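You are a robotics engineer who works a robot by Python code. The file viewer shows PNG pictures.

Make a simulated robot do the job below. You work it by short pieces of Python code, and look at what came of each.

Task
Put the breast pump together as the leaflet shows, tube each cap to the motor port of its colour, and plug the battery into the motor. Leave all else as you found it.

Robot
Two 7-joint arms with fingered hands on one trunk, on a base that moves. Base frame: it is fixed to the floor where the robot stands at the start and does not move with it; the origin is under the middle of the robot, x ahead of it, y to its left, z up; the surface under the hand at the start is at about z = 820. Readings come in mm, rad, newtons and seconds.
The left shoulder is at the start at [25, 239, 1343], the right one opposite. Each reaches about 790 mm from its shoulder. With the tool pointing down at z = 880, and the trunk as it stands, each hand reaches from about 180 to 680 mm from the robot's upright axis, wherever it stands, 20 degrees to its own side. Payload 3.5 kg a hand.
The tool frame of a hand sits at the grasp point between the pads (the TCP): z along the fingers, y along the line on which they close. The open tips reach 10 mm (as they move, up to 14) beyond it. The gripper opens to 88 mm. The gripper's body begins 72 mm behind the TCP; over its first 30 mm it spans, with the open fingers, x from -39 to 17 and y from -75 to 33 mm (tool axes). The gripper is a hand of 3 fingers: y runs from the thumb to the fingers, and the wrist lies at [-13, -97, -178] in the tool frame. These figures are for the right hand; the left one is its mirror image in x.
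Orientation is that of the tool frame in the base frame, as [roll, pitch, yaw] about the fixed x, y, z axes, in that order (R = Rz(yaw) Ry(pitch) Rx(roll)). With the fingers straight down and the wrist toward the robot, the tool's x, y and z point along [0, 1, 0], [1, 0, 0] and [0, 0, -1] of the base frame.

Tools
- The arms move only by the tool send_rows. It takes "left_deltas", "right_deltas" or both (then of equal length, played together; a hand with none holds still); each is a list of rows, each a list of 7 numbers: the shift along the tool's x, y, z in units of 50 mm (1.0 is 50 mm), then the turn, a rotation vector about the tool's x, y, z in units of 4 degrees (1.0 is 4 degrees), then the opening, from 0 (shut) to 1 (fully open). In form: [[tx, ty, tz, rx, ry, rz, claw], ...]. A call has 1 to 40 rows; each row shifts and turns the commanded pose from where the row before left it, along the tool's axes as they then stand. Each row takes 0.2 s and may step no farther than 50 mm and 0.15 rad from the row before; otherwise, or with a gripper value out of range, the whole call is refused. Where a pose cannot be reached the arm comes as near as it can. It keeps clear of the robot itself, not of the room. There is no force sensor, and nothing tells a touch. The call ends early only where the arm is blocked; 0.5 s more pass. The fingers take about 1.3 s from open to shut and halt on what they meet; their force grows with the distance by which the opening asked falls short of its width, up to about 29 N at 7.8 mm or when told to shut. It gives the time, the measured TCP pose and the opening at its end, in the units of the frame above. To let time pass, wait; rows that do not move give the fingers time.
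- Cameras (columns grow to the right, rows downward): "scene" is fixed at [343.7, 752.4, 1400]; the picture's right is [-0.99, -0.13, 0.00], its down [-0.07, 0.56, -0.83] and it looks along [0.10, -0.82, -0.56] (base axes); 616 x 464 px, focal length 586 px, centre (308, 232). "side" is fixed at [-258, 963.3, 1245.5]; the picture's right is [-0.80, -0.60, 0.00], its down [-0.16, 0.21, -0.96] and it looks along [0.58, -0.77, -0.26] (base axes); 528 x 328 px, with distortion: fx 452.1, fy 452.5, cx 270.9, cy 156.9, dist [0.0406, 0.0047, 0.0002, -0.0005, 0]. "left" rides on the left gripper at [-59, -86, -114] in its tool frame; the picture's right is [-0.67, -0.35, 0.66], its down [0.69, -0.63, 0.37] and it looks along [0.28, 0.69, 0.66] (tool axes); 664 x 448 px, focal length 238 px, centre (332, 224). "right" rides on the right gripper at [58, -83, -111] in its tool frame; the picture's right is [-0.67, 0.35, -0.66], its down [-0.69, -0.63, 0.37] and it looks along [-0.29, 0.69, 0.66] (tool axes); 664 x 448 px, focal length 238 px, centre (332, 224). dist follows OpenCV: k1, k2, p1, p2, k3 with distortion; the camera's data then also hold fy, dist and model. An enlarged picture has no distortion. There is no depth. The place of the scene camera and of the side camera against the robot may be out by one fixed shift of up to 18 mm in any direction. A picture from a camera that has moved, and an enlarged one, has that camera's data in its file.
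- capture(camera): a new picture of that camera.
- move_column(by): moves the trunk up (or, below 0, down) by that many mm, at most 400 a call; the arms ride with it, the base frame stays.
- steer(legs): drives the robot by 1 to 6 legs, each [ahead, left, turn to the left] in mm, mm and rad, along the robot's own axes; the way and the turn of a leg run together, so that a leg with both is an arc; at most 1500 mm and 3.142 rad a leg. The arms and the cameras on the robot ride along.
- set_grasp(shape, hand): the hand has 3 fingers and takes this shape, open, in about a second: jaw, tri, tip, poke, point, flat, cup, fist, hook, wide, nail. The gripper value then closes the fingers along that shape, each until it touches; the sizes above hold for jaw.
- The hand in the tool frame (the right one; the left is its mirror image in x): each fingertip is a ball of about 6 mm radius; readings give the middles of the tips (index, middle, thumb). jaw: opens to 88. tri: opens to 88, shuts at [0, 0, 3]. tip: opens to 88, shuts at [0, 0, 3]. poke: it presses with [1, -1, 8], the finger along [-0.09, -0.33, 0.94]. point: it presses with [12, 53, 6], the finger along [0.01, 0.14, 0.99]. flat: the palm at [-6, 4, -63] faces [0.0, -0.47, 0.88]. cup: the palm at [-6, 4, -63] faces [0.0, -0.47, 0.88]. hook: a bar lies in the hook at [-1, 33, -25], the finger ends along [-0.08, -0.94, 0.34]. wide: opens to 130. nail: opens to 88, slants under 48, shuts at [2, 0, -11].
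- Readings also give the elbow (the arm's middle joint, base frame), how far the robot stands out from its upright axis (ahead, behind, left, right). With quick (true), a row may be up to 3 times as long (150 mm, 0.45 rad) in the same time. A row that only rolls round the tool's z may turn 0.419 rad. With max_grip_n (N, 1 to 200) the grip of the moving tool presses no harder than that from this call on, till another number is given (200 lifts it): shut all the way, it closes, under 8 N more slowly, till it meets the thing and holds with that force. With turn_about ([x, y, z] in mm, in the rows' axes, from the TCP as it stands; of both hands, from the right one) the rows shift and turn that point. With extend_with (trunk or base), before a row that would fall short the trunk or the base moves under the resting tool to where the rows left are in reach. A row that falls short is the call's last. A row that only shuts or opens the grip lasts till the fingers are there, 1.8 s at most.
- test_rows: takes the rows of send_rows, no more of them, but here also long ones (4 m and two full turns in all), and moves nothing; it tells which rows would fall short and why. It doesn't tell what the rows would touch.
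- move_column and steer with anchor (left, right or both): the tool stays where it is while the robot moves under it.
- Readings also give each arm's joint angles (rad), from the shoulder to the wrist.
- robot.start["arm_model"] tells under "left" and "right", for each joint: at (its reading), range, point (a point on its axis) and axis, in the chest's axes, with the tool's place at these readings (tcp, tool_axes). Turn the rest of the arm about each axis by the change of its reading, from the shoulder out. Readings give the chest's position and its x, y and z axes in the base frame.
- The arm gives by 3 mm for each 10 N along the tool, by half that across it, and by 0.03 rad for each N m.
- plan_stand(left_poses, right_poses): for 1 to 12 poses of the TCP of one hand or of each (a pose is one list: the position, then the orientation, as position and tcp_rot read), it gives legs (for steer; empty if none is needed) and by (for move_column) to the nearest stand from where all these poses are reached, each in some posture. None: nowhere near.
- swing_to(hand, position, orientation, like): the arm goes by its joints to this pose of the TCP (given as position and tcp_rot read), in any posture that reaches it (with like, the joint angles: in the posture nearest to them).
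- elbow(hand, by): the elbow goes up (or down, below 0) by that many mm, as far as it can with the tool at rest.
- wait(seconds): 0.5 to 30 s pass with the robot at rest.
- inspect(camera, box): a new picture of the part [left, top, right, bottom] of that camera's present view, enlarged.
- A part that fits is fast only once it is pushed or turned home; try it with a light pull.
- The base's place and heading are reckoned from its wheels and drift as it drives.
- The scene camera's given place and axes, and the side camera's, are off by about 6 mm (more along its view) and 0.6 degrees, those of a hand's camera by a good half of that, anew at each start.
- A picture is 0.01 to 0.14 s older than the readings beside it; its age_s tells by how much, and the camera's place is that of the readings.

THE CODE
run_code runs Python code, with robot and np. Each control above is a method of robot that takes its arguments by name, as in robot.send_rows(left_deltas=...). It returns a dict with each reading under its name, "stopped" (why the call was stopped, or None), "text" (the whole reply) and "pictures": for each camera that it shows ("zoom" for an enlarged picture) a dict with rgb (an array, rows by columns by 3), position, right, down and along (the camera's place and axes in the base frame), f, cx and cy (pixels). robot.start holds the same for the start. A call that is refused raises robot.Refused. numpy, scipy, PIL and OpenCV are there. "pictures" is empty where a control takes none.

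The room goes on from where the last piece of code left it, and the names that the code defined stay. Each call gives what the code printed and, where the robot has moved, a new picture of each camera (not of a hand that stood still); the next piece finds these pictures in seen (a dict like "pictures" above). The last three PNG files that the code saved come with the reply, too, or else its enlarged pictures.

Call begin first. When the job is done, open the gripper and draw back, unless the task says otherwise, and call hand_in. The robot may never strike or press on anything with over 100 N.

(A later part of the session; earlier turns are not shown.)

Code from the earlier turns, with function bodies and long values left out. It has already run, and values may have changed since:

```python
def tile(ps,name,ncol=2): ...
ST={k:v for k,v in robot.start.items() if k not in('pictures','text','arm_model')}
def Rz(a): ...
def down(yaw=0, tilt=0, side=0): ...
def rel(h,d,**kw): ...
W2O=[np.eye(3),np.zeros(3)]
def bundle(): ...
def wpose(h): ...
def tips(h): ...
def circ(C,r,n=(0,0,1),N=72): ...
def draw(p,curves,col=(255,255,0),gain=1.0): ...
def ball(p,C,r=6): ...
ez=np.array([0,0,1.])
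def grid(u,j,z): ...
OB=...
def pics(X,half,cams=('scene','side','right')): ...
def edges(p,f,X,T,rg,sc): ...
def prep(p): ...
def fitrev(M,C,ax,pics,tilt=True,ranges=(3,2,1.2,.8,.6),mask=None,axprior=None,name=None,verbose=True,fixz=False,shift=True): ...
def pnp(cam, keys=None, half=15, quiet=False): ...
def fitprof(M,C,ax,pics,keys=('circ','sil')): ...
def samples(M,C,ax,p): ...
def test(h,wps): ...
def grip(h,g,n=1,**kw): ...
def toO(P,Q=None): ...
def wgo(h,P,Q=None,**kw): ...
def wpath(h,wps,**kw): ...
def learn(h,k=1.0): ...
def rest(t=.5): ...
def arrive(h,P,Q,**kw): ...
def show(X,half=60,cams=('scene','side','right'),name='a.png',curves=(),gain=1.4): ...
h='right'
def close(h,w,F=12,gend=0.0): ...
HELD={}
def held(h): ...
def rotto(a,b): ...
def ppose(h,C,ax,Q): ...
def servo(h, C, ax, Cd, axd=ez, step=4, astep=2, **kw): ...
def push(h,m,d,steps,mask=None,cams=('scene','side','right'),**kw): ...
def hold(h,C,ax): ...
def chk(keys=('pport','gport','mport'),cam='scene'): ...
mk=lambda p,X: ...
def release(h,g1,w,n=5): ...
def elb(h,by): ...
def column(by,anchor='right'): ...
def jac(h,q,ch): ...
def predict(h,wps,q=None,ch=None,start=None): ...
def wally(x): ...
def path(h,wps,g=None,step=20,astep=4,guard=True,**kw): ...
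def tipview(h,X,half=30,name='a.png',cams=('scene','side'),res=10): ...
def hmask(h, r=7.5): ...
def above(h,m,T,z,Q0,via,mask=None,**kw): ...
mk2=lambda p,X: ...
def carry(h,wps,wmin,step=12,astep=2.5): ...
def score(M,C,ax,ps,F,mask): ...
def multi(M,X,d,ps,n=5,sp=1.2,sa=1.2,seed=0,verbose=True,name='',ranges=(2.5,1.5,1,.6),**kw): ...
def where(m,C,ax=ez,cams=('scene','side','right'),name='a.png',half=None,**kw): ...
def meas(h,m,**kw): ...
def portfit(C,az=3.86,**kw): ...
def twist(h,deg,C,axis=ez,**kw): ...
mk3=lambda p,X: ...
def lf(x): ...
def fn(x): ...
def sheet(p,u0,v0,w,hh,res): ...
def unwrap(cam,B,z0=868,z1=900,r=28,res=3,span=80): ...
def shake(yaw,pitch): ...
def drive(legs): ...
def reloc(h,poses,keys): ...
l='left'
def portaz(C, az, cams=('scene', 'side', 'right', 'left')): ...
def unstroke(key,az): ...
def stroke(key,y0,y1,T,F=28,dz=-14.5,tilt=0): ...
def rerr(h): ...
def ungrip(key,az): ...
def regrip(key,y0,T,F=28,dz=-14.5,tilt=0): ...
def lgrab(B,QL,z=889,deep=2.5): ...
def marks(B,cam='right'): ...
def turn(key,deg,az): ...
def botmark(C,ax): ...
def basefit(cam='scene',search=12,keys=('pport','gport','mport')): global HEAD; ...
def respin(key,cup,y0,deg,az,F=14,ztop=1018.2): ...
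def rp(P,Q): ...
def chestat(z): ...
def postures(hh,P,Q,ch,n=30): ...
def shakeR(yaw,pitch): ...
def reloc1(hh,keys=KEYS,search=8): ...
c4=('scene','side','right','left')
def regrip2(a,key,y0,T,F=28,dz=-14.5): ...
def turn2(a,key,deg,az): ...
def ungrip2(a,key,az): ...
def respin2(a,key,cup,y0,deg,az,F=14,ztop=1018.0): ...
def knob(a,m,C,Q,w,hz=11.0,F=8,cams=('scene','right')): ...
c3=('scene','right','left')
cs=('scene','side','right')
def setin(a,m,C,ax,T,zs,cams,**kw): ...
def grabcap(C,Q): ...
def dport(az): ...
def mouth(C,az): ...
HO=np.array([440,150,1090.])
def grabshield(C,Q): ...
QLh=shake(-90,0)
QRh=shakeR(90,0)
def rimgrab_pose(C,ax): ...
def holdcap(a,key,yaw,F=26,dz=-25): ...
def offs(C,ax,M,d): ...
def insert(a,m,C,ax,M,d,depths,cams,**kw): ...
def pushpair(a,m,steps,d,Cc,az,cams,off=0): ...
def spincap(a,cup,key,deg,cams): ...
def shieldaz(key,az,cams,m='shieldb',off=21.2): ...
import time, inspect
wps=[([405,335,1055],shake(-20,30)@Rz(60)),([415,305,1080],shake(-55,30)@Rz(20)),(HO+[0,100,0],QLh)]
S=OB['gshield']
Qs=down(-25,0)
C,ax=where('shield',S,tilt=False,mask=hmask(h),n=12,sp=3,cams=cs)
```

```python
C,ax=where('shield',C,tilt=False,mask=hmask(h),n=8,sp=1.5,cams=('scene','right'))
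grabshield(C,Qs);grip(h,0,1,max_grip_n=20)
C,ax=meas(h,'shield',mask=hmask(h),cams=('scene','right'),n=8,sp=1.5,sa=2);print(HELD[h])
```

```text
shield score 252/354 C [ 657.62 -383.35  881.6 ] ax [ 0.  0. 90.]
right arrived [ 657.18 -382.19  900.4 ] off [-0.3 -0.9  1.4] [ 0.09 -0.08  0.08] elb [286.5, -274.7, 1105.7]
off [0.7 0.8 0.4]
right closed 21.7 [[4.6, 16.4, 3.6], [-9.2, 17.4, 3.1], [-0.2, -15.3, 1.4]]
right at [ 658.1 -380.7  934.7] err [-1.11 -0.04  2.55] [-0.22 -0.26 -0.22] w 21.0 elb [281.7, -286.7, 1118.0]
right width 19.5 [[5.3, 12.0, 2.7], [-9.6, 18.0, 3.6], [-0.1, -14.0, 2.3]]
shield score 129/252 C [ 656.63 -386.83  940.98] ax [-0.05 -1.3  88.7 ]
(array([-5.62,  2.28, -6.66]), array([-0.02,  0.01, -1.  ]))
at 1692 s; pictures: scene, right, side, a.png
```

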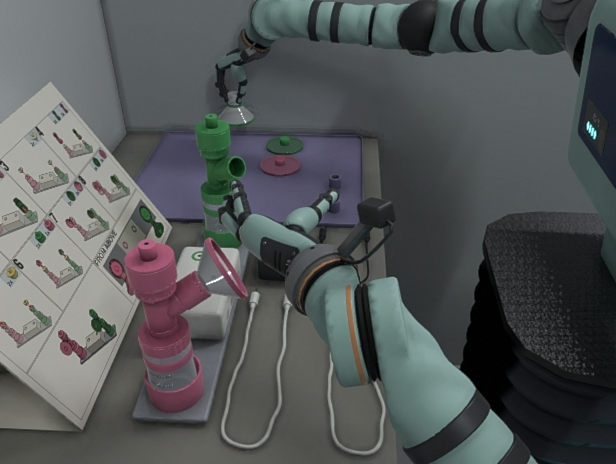

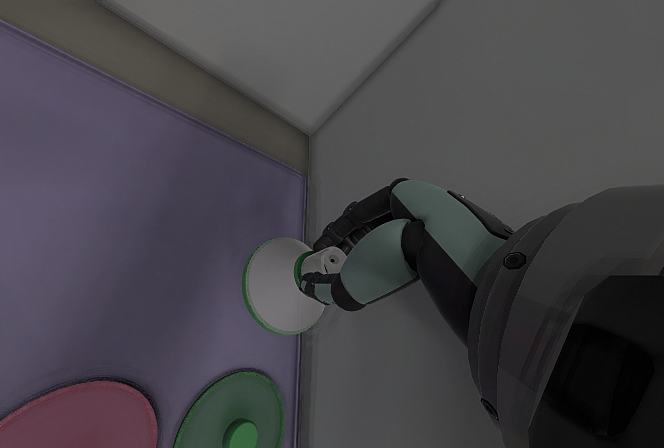

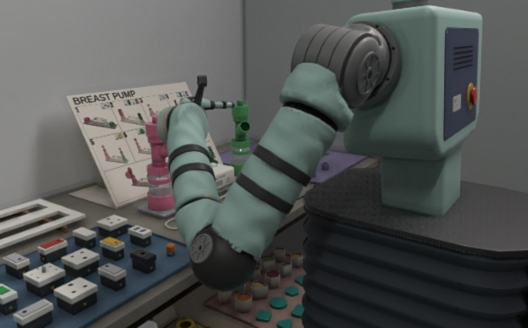

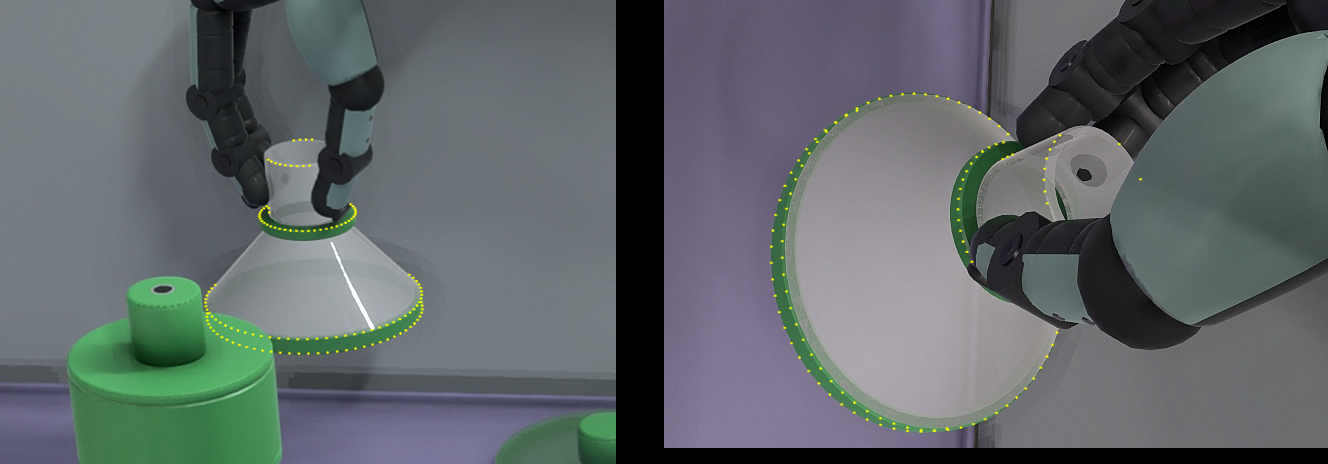

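```python
grip(h,0,1,max_grip_n=10)
servo(h,C,ax,np.array([655.,-378,890]),step=8);print(ST['right_width'],tips(h))
C,ax=meas(h,'shield',mask=hmask(h),cams=('scene','right'),n=8,sp=1.5,sa=2);print(HELD[h])
servo(h,C,ax,np.array([655.,-378,882]),step=3)
release(h,.46,26.7,5);rel(h,[0,0,25],step=6,quiet=True);rest()
C,ax=where('shield',np.array([655.,-378,881.8]),tilt=False,mask=hmask(h),n=12,sp=2.5,cams=('scene','right'))
```

```text
right width 19.8 [[5.0, 13.8, 3.2], [-9.6, 18.0, 3.6], [-0.1, -14.0, 2.3]]
19.3 [[ 671.35 -374.59  879.37]
 [ 668.17 -388.14  879.11]
 [ 643.29 -365.87  879.85]]
shield score 163/265 C [ 654.38 -378.43  890.47] ax [-1.78 -2.14 87.22]
(array([-6.97,  1.51, -7.99]), array([-0.07, -0.  , -1.  ]))
right open 39.5
shield score 243/327 C [ 654.46 -380.05  881.21] ax [ 0.  0. 90.]
at 1702 s; pictures: scene, right, side, a.png
```

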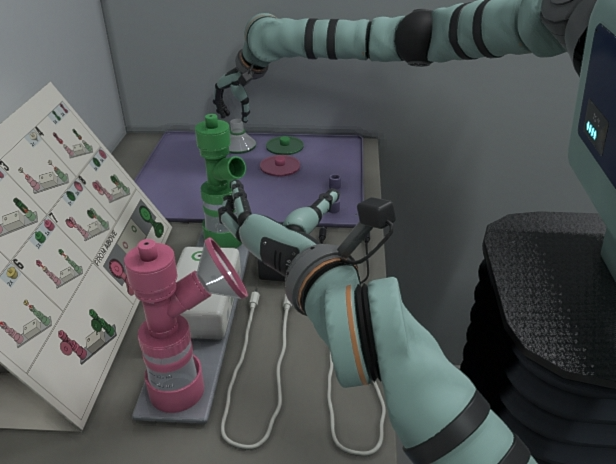

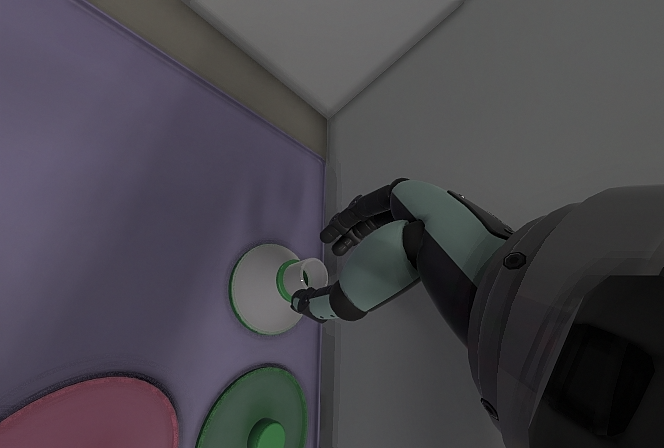

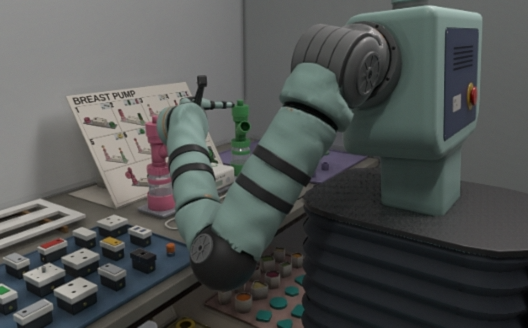

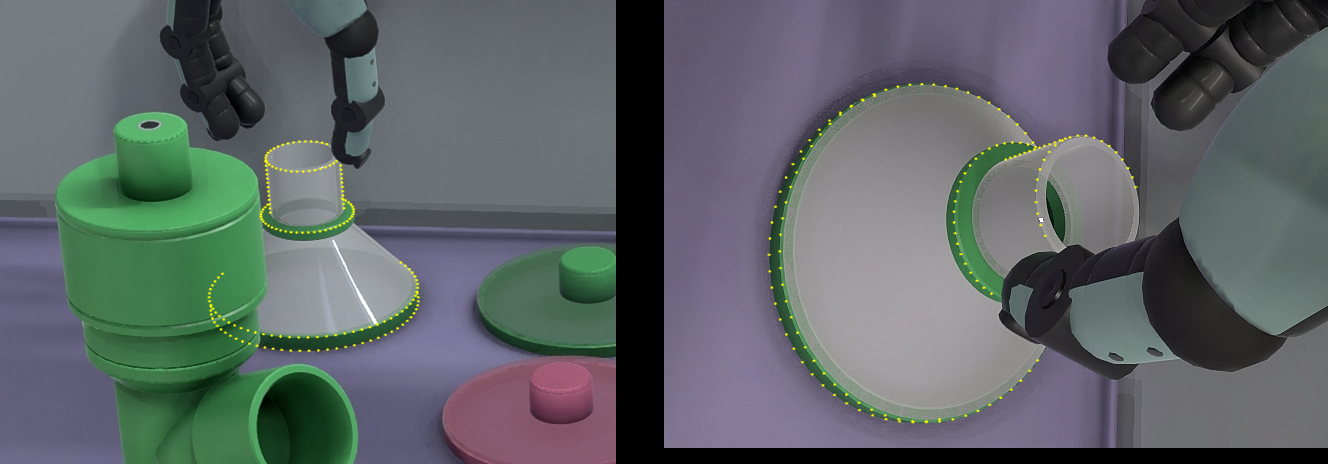

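```python
def centre(a,m,C,tgt,cams,it=2,**kw):
    # bring the resting part's centre to tool (x,y)=tgt
    for i in range(it):
        C,ax=where(m,C,tilt=False,mask=hmask(a),n=6,sp=1.2,cams=cams,verbose=False,**kw);p,R=wpose(a);t=R.T@(C-p);print(' in tool',t,multi.s)
        e=t[:2]-np.array(tgt)
        if np.abs(e).max()<.6: break
        rel(a,W2O[0].T@(R[:,:2]@e),step=2,quiet=True);rest()
    return C
Pg=np.r_[C[:2],873.0]+Qs[:,0]*0.5-Qs[:,1]*1.0
arrive(h,Pg+[0,0,22],Qs,step=5);wgo(h,Pg,Qs,step=4,quiet=True);rest()
C=centre(h,'shield',C,(-.7,1),('scene','right'),3)
close(h,26.7,12);rest();hold(h,C,ez);print(HELD[h])
rel(h,[0,0,8],step=3,quiet=True);rest(1.5);print(ST['right_width'],ST['right_fingertips'])
C,ax=meas(h,'shield',mask=hmask(h),cams=('scene','right'),n=8,sp=1.5,sa=2);print(HELD[h])
```

```text
right arrived [ 653.28 -378.59  895.1 ] off [-0.48  0.58  0.1 ] [-0.08 -0.31 -0.15] elb [278.4, -277.7, 1098.3]
 in tool [-0.48  0.68 -9.08] (np.float64(218.5680160062935), 317)
right closed 21.8 [[4.7, 17.4, 3.2], [-8.8, 16.8, 3.5], [-0.6, -15.5, 2.0]]
(array([-0.43,  0.53, -8.98]), array([ 0.,  0., -1.]))
21.7 [[4.7, 17.4, 3.2], [-8.8, 16.8, 3.5], [-0.6, -15.5, 2.0]]
shield score 121/286 C [ 656.97 -381.04  889.2 ] ax [-0.75  0.68 88.99]
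(array([-1.08,  2.08, -8.79]), array([ 0.01, -0.01, -1.  ]))
at 1713 s; pictures: scene, right, side, a.png
```

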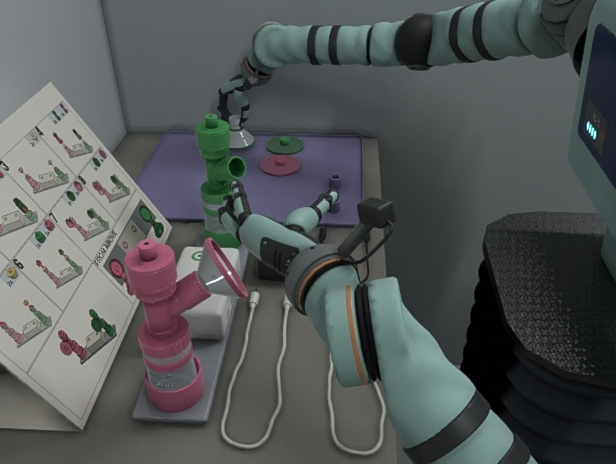

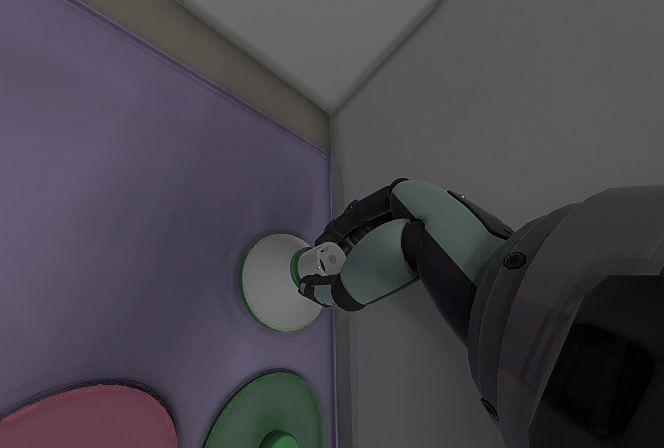

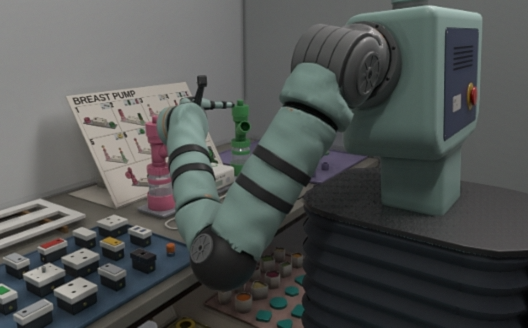

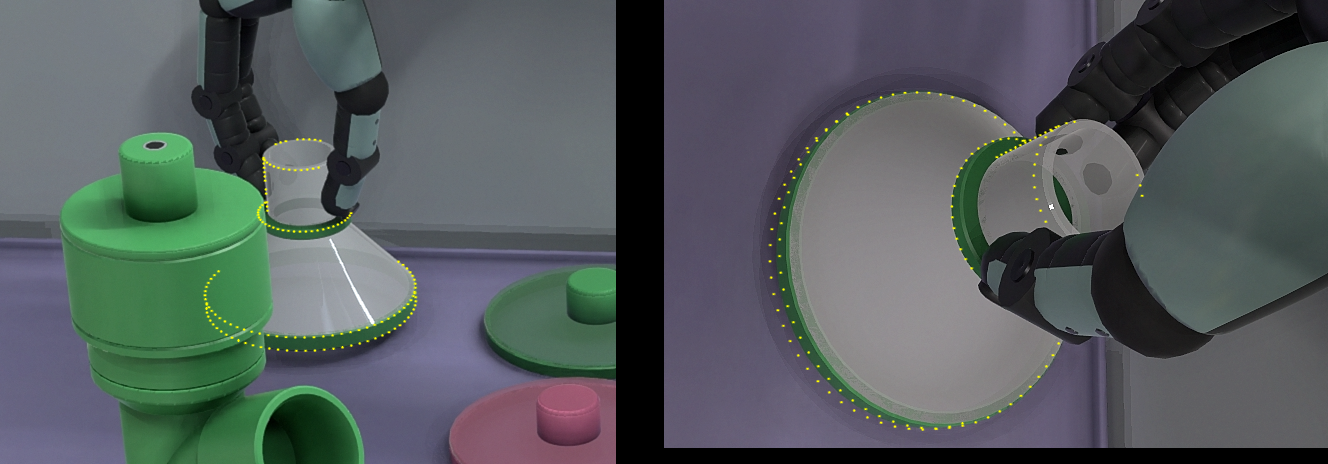

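```python
grip(h,0,1,max_grip_n=17)
for i in range(3): rest(1.5);print(ST['right_width'],ST['right_fingertips'])
C,ax=meas(h,'shield',mask=hmask(h),cams=('scene','right'),n=16,sp=1.5,sa=2);print(HELD[h])
```

```text
right width 21.3 [[4.7, 17.4, 3.2], [-10.1, 17.2, 3.1], [-0.6, -14.8, 1.9]]
21.5 [[3.4, 16.5, 2.5], [-10.1, 17.2, 3.1], [-0.6, -14.8, 1.9]]
21.5 [[3.4, 16.5, 2.5], [-10.1, 17.2, 3.1], [-0.6, -14.8, 1.9]]
21.5 [[3.4, 16.5, 2.5], [-10.1, 17.2, 3.1], [-0.6, -14.8, 1.9]]
shield score 161/271 C [ 657.63 -382.97  888.71] ax [ 0.5   0.76 89.09]
(array([-2.54,  3.5 , -8.29]), array([ 0.02,  0.01, -1.  ]))
at 1718 s; pictures: scene, side, a.png
```

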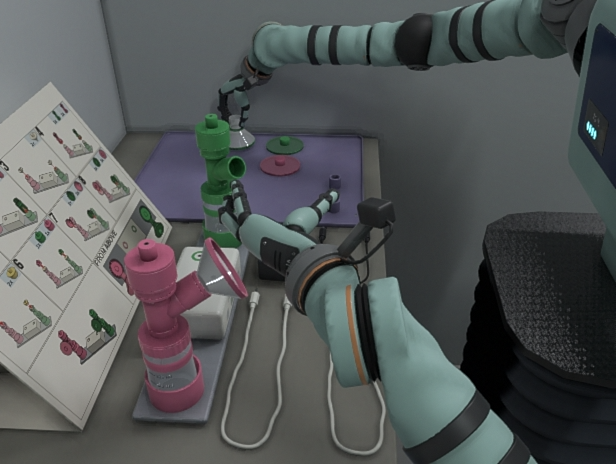

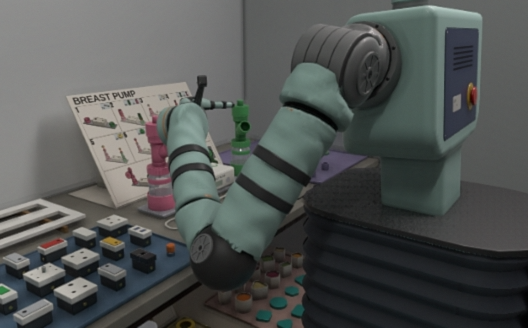

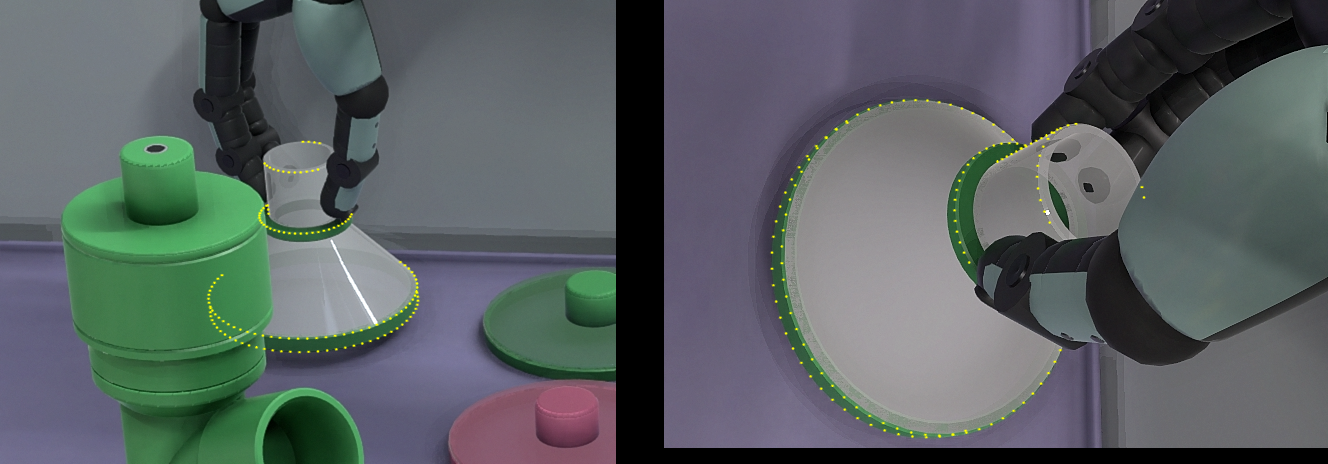

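```python
wps=[([655,-375,930],Qs),([610,-260,1050],down(-15,0)),([500,-150,1115],down(10,10)),([470,-60,1105],shakeR(60,50)),(HO-[0,24,0],QRh)]
t=test(h,[toO(np.array(P,float),Q) for P,Q in wps]);print(t)
if t.startswith('every'):
    for P,Q in wps:
        carry(h,[(np.array(P,float),Q)],20.3);print(ST['right_fingertips'])
    rest();C,ax=meas(h,'shield',mask=hmask(h),cams=c3,n=16,sp=2,sa=2.5,ranges=(4,2.5,1.5,1,.6));print(HELD[h])
```

```text
every row is in reach
right at [ 657.2 -375.4  929.5] err [-0.45  0.04  0.5 ] [-0.32 -0.28 -0.56] w 21.5 elb [280.2, -284.7, 1112.1]
[[3.4, 16.5, 2.5], [-10.1, 17.2, 3.1], [-0.6, -14.8, 1.9]]
right at [ 611.5 -261.5 1050.4] err [-1.02 -1.01  1.4 ] [ 0.01  0.12 -0.48] w 19.3 elb [244.6, -320.5, 1152.1]
Traceback (most recent call last):
  File "code190", line 5, in <module>
    carry(h,[(np.array(P,float),Q)],20.3);print(ST['right_fingertips'])
    ~~~~~^^^^^^^^^^^^^^^^^^^^^^^^^^^^^^^^
  File "code59", line 5, in carry
    if ST[h+'_width']<wmin: raise Exception('grip slipping')
                            ^^^^^^^^^^^^^^^^^^^^^^^^^^^^^^^^
Exception: grip slipping
at 1722 s; pictures: scene, right, side
```

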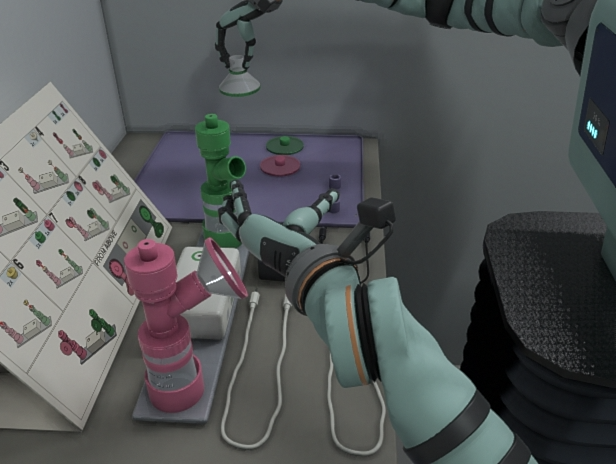

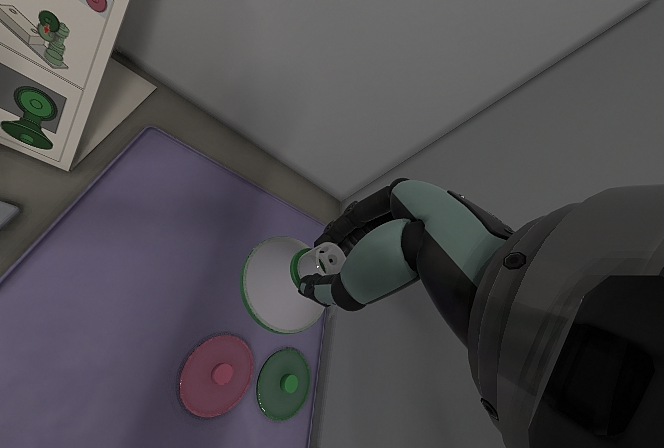

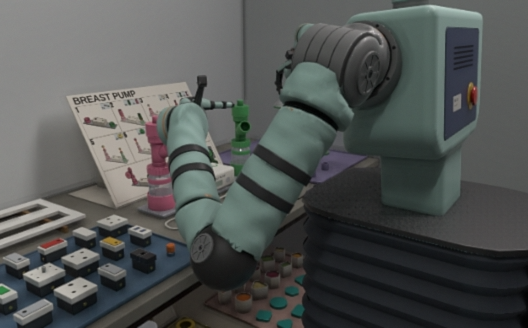

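```python
print(ST['right_width'],ST['right_fingertips'])
C,ax=meas(h,'shield',mask=hmask(h),cams=('scene','right'),n=16,sp=1.5,sa=2);print(HELD[h])
```

```text
19.3 [[6.0, 15.6, 3.8], [-9.5, 15.5, 3.2], [0.5, -16.1, 1.7]]
shield score 144/280 C [ 612.97 -262.3  1057.85] ax [ 1.29  1.21 88.23]
(array([-0.28,  2.5 , -7.46]), array([ 0.03,  0.01, -1.  ]))
at 1722 s; pictures: a.png
```

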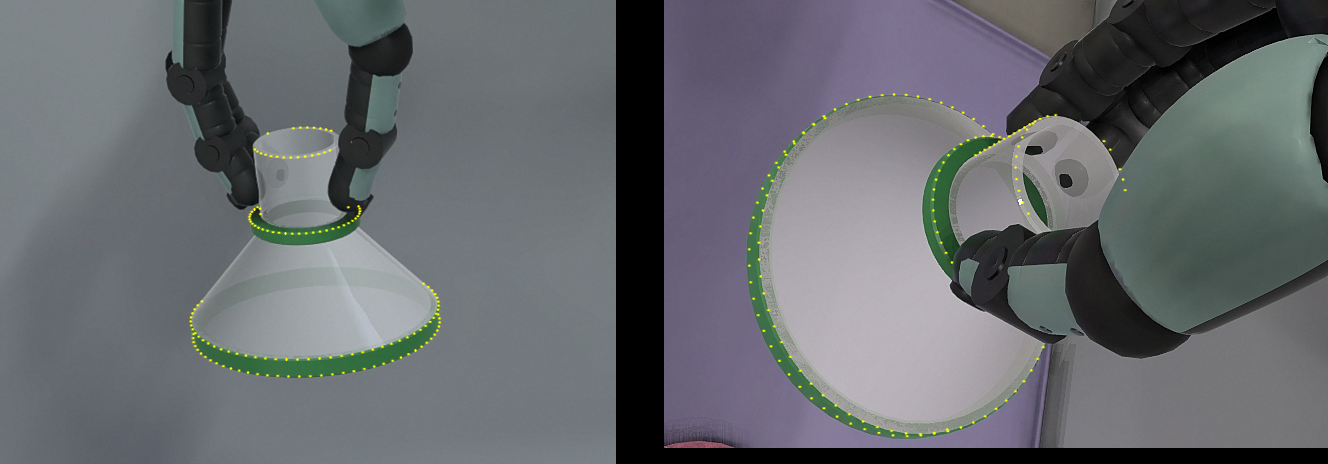

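```python
def bal(a): t=np.array(ST[a+'_fingertips']);return t[0,1]-t[1,1]
for P,Q in wps[2:]:
    carry(h,[(np.array(P,float),Q)],17);print(ST['right_fingertips'])
    if abs(bal(h))>4.5: raise Exception('unbalanced')
rest();C,ax=meas(h,'shield',mask=hmask(h),cams=c3,n=16,sp=2,sa=2.5,ranges=(4,2.5,1.5,1,.6));print(HELD[h])
```

```text
right at [ 502.9 -150.5 1113.3] err [ 0.51  0.12 -0.7 ] [-0.12  0.17 -0.55] w 19.3 elb [169.1, -363.2, 1193.0]
[[6.0, 15.6, 3.8], [-9.5, 15.5, 3.2], [0.5, -16.1, 1.7]]
right at [ 473.2  -58.2 1104. ] err [0.91 2.45 0.  ] [-0.24  0.15 -0.24] w 20.4 elb [180.9, -354.2, 1163.3]
[[6.0, 15.6, 3.8], [-9.5, 15.5, 3.2], [0.5, -16.1, 1.7]]
right at [ 442.1  127.2 1088.9] err [ 0.02  1.88 -0.1 ] [-0.37 -0.14 -0.44] w 22.0 elb [170.9, -255.0, 973.2]
[[5.6, 16.0, 2.9], [-8.2, 16.3, 2.5], [0.5, -16.1, 1.7]]
shield score 215/356 C [ 444.22  115.7  1087.05] ax [  0.44 -85.54   4.44]
(array([ -1.88,   2.49, -11.54]), array([ 0.08,  0.01, -1.  ]))
at 1737 s; pictures: scene, right, side, a.png
```

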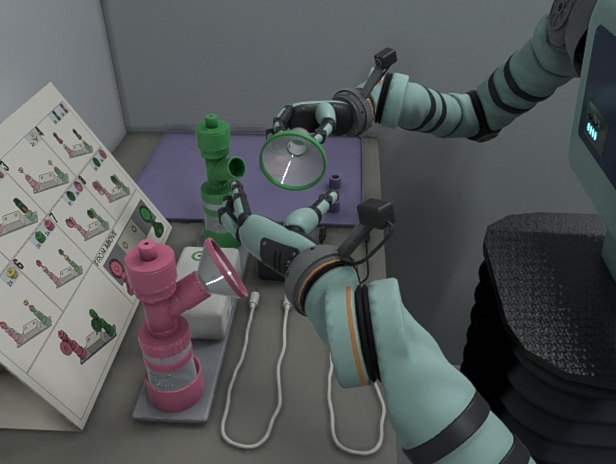

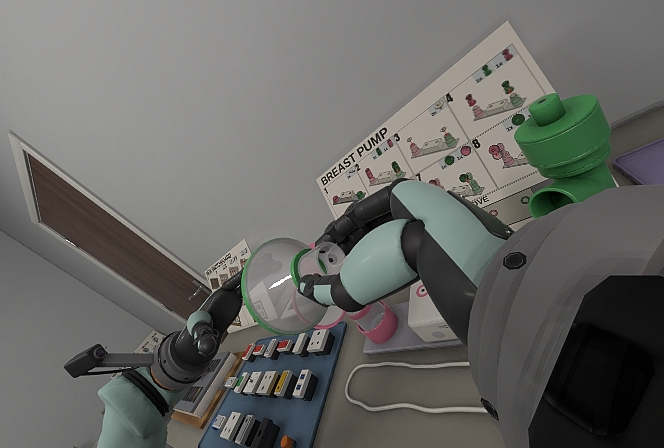

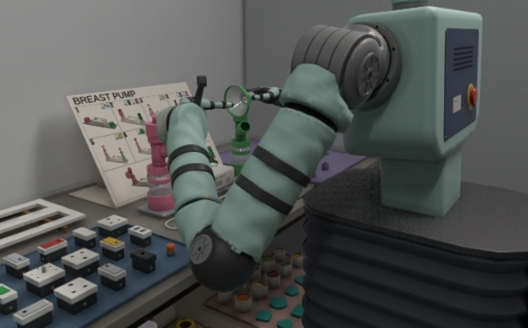

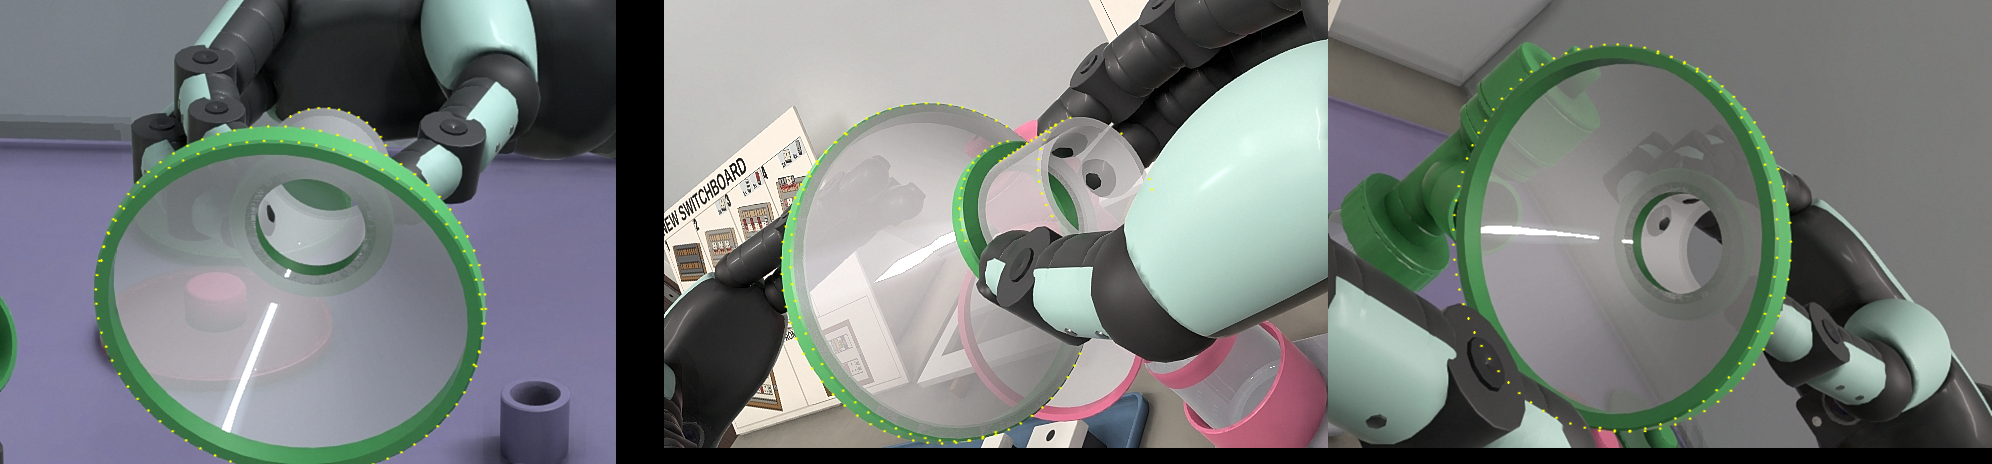

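```python
C,ax=meas(h,'shield',mask=hmask(h),cams=c4,n=16,sp=2,sa=2,ranges=(3,2,1.5,1,.6));print(HELD[h])
Pg,Qg=rimgrab_pose(C,ax);print(Pg)
arrive(l,Pg-30*ax,Qg,step=8,g=1.0)
C,ax=meas(h,'shield',mask=hmask(h),cams=c3,n=16,sp=2,sa=2,ranges=(3,2,1.5,1,.6));print(HELD[h])
for c in (('left',),('right',),('scene',)):
    C1,a1=where('shield',C,ax,cams=c,mask=hmask(h),n=6,sp=1,tilt=False,name='b.png');print('   rim',C1-55.8*a1)
```

```text
shield score 299/515 C [ 444.18  116.34 1087.32] ax [  0.41 -85.44   4.54]
(array([ -1.61,   2.45, -10.9 ]), array([ 0.08,  0.01, -1.  ]))
[ 443.48  172.88 1084.34]
left arrived [ 444.34  204.15 1081.9 ] off [ 1.07  1.36 -0.07] [-0.15  0.03  0.32] elb [126.3, 510.4, 923.6]
shield score 185/360 C [ 444.71  115.71 1087.  ] ax [  0.92 -85.56   4.34]
(array([ -1.63,   3.48, -10.03]), array([ 0.07,  0.02, -1.  ]))
shield score 32/108 C [ 446.64  107.3  1084.45] ax [  0.92 -85.56   4.34]
   rim [ 445.74  162.93 1080.22]
shield score 86/129 C [ 444.19  115.2  1087.27] ax [  0.92 -85.56   4.34]
   rim [ 443.3   170.83 1083.04]
shield score 83/123 C [ 444.59  116.93 1087.65] ax [  0.92 -85.56   4.34]
   rim [ 443.69  172.57 1083.42]
at 1741 s; pictures: scene, left, side, a.png, b.png
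```

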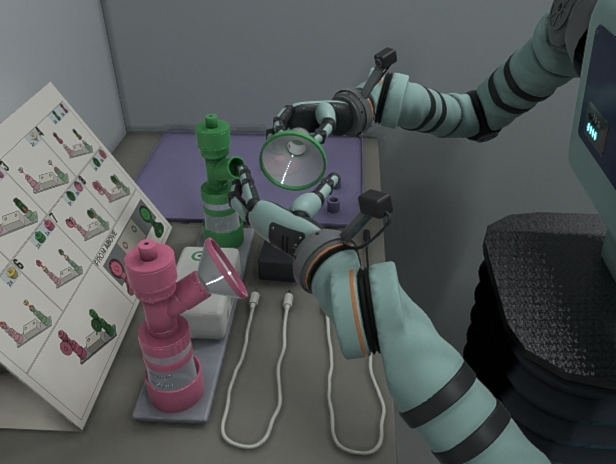

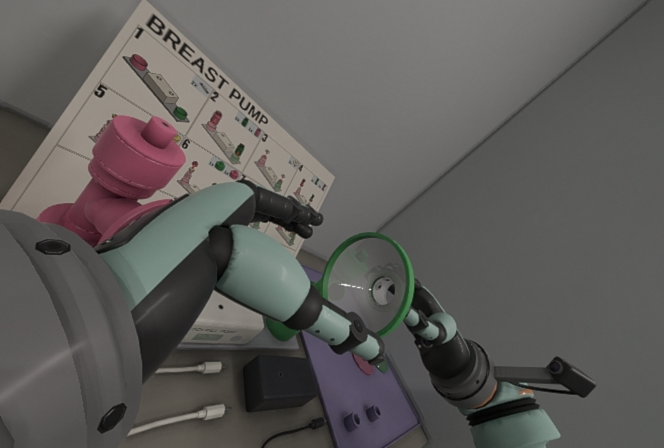

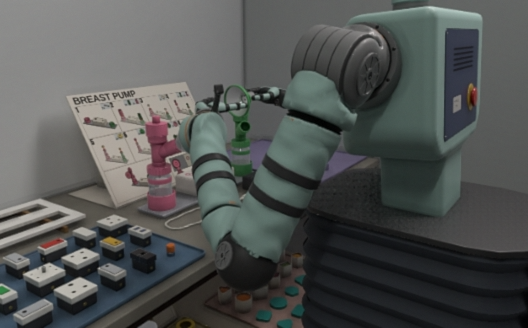

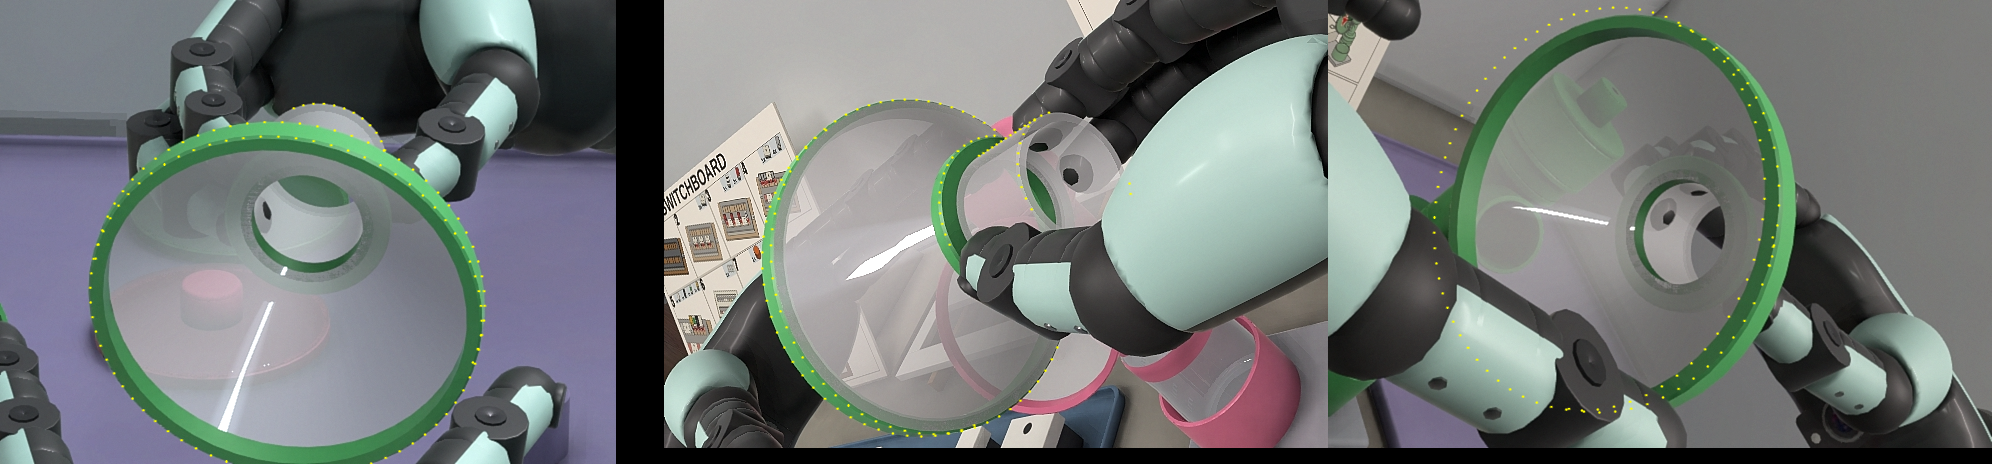

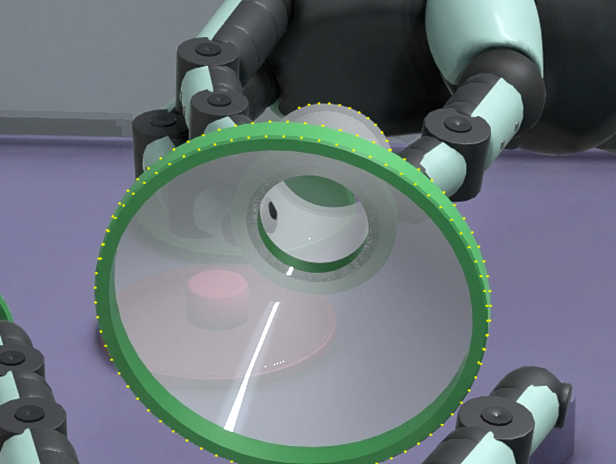

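```python
C1,a1=where('shield',C,ax,cams=('left',),mask=hmask(l),n=24,sp=4,tilt=False,ranges=(5,3,2,1.2,.7),name='b.png');print('   rim',C1-55.8*a1,'vs',C-55.8*ax)
def tipcurves(a,p,r=6):
    out=[]
    for t in tips(a):
        v=t-p['position'];v/=np.linalg.norm(v);out.append(circ(t,r,v))
    return out
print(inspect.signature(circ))
ps=pics(wpose(l)[0],62,('scene','side','right'))
tile([draw(p,tipcurves(l,p),gain=1.4) for p in ps if p is not None],'a.png',3)
```

```text
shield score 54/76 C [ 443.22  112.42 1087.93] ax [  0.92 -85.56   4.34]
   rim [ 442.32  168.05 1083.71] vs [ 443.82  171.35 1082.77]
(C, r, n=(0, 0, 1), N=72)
at 1741 s; pictures: b.png, a.png
```

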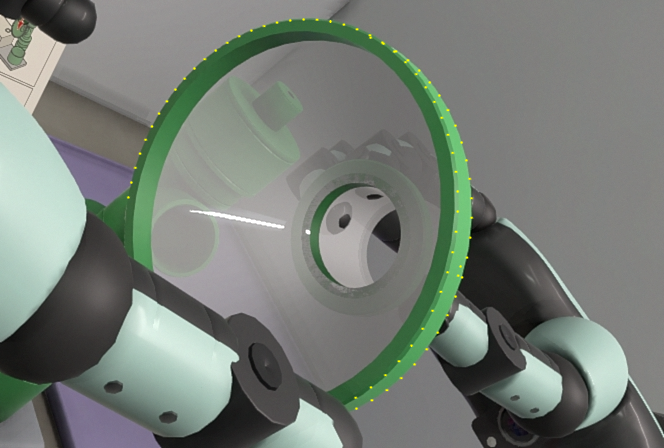

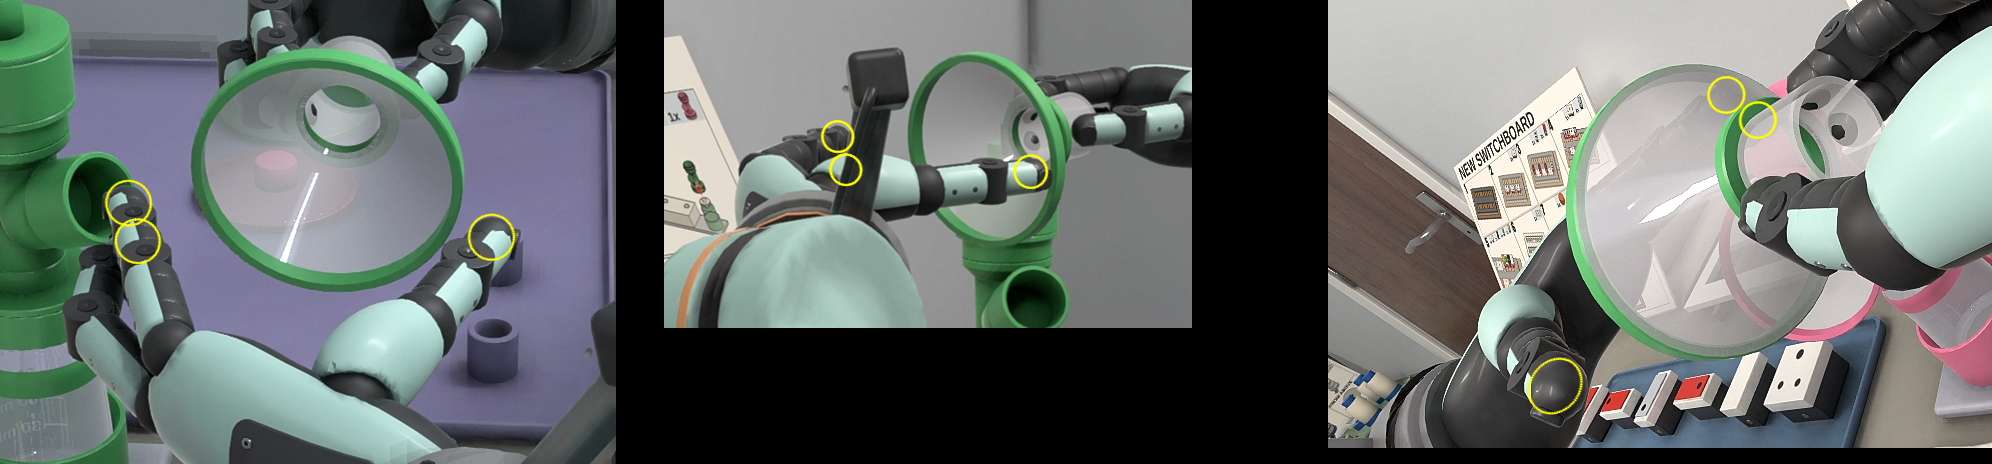

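```python
Pg,Qg=rimgrab_pose((C+C1)/2,ax)
wgo(l,Pg,Qg,step=4,quiet=True);rest()
C,ax=meas(h,'shield',mask=hmask(h),cams=('scene','right','side'),n=10,sp=1.5,sa=1.5,ranges=(3,2,1.5,1,.6))
C1,a1=where('shield',C,ax,cams=('left',),mask=hmask(l),n=24,sp=3,tilt=False,ranges=(5,3,2,1.2,.7),name='b.png')
p,R=wpose(l);print('rim in left tool: fixed',R.T@(C-55.8*ax-p),'left cam',R.T@(C1-55.8*ax-p),ST['left_fingertips'])
ps=pics(wpose(l)[0],62,('scene','side','right'))
tile([draw(p,tipcurves(l,p),gain=1.4) for p in ps if p is not None],'c.png',3)
```

```text
shield score 205/413 C [ 444.62  116.04 1087.56] ax [  0.97 -85.09   4.81]
shield score 51/82 C [ 443.97  113.55 1087.97] ax [  0.97 -85.09   4.81]
rim in left tool: fixed [ 2.34  0.61 -2.56] left cam [ 2.11 -0.08 -0.05] [[-5.2, 49.3, 2.5], [8.4, 48.3, 4.4], [-0.7, -49.6, 1.6]]
at 1743 s; pictures: scene, left, side, a.png, b.png, c.png
```

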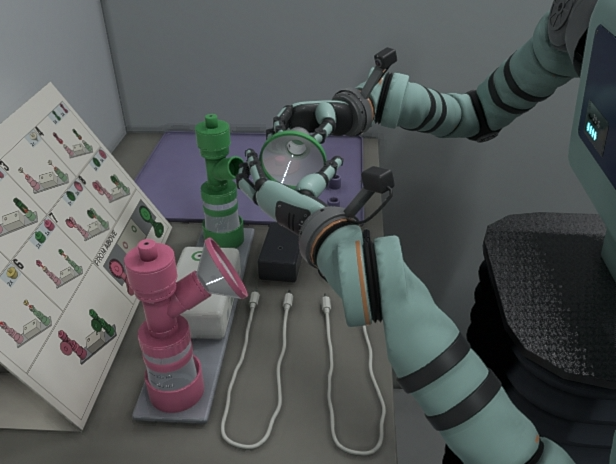

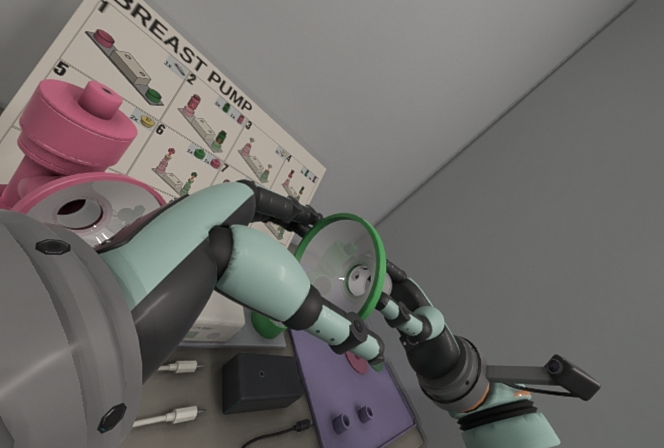

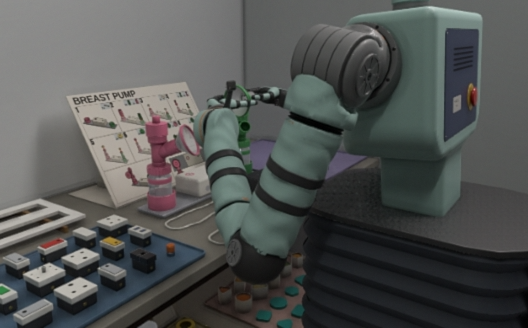

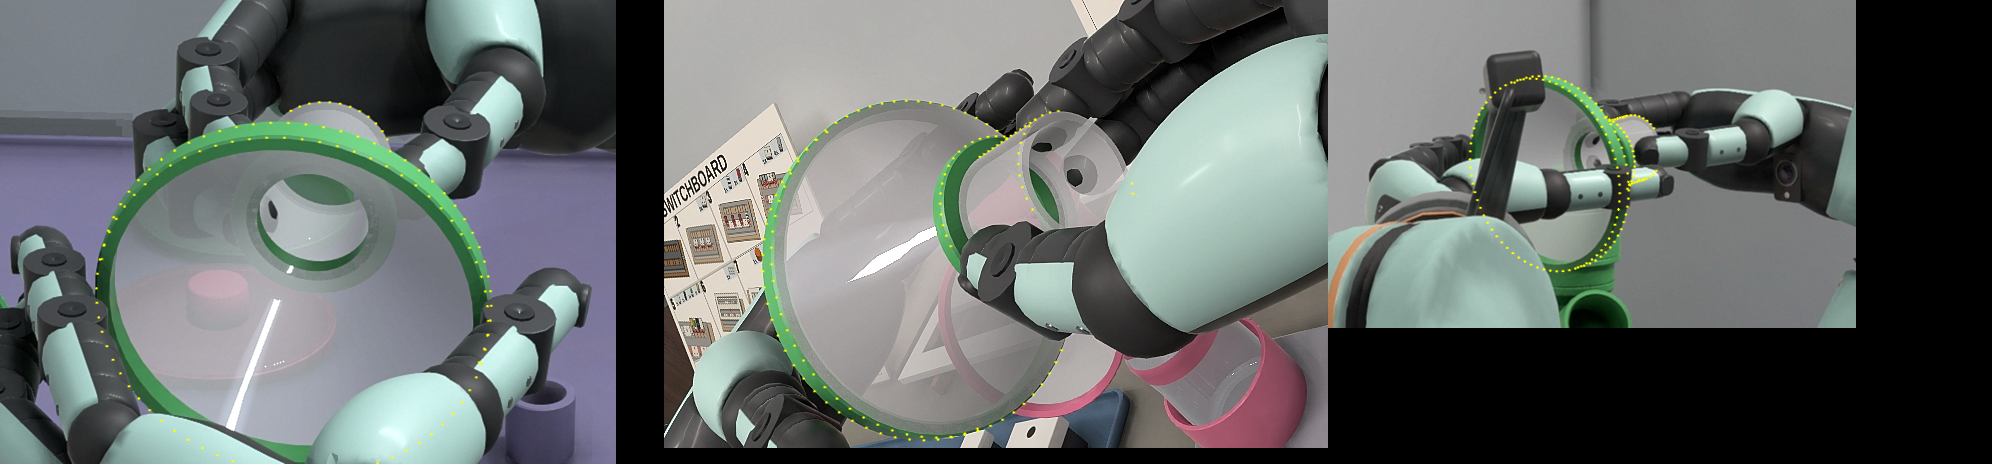

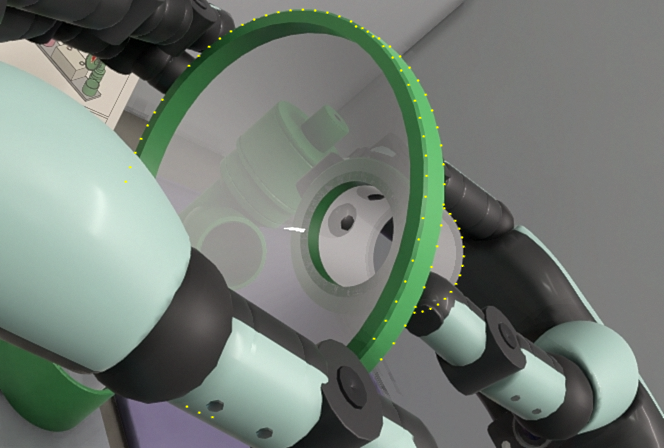

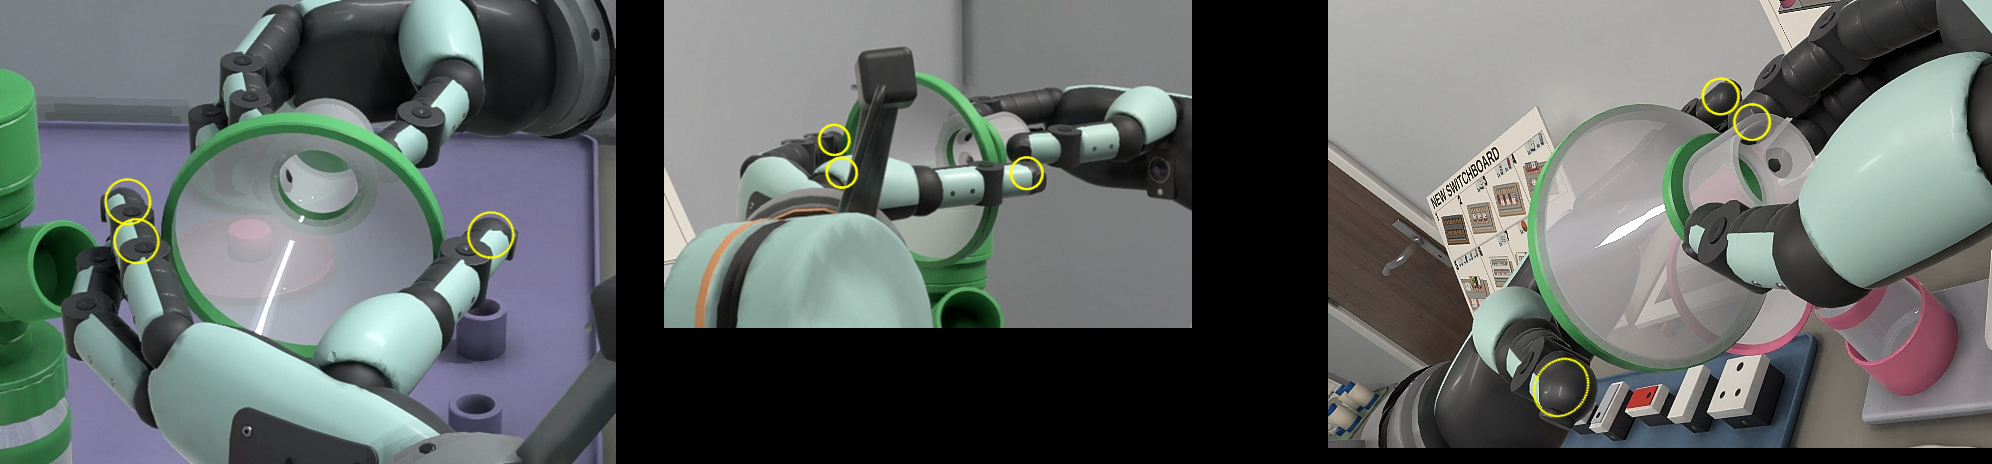

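```python
p,R=wpose(l);rel(l,W2O[0].T@(R@np.array([.7,0,-1.5])),step=2,quiet=True);rest()
close(l,76.4,16);rest(.8);print(ST['left_width'],ST['left_fingertips'])
C,ax=meas(h,'shield',mask=hmask(h),cams=('scene','right','side'),n=10,sp=1.5,sa=1.5,ranges=(3,2,1.5,1,.6))
p,R=wpose(l);print('rim in left tool',R.T@(C-55.8*ax-p),R.T@ax)
if 72<ST['left_width']<79:
    release(h,.5,26.7,5);hold(l,C,ax)
    C,ax=meas(l,'shield',mask=hmask(l),cams=('scene','right','side'),n=10,sp=1.5,sa=1.5,ranges=(3,2,1.5,1,.6));print(HELD[l],ST['left_width'])
```

```text
left closed 77.6 [[-4.7, 42.6, 4.2], [9.1, 42.4, 3.1], [0.5, -42.1, 3.0]]
77.3 [[-4.7, 42.6, 4.2], [9.1, 42.4, 3.1], [0.5, -42.1, 3.0]]
shield score 198/415 C [ 443.62  115.65 1087.17] ax [ -0.92 -85.28   4.63]
rim in left tool [-0.66  1.11  0.26] [-0.01 -0.03  1.  ]
right open 43.4
shield score 187/396 C [ 442.87  114.82 1085.63] ax [ -1.45 -86.83   2.81]
(array([ 0.36, -1.22, 56.33]), array([ 0.02, -0.04,  1.  ])) 77.2
at 1751 s; pictures: scene, right, left, side, a.png
```

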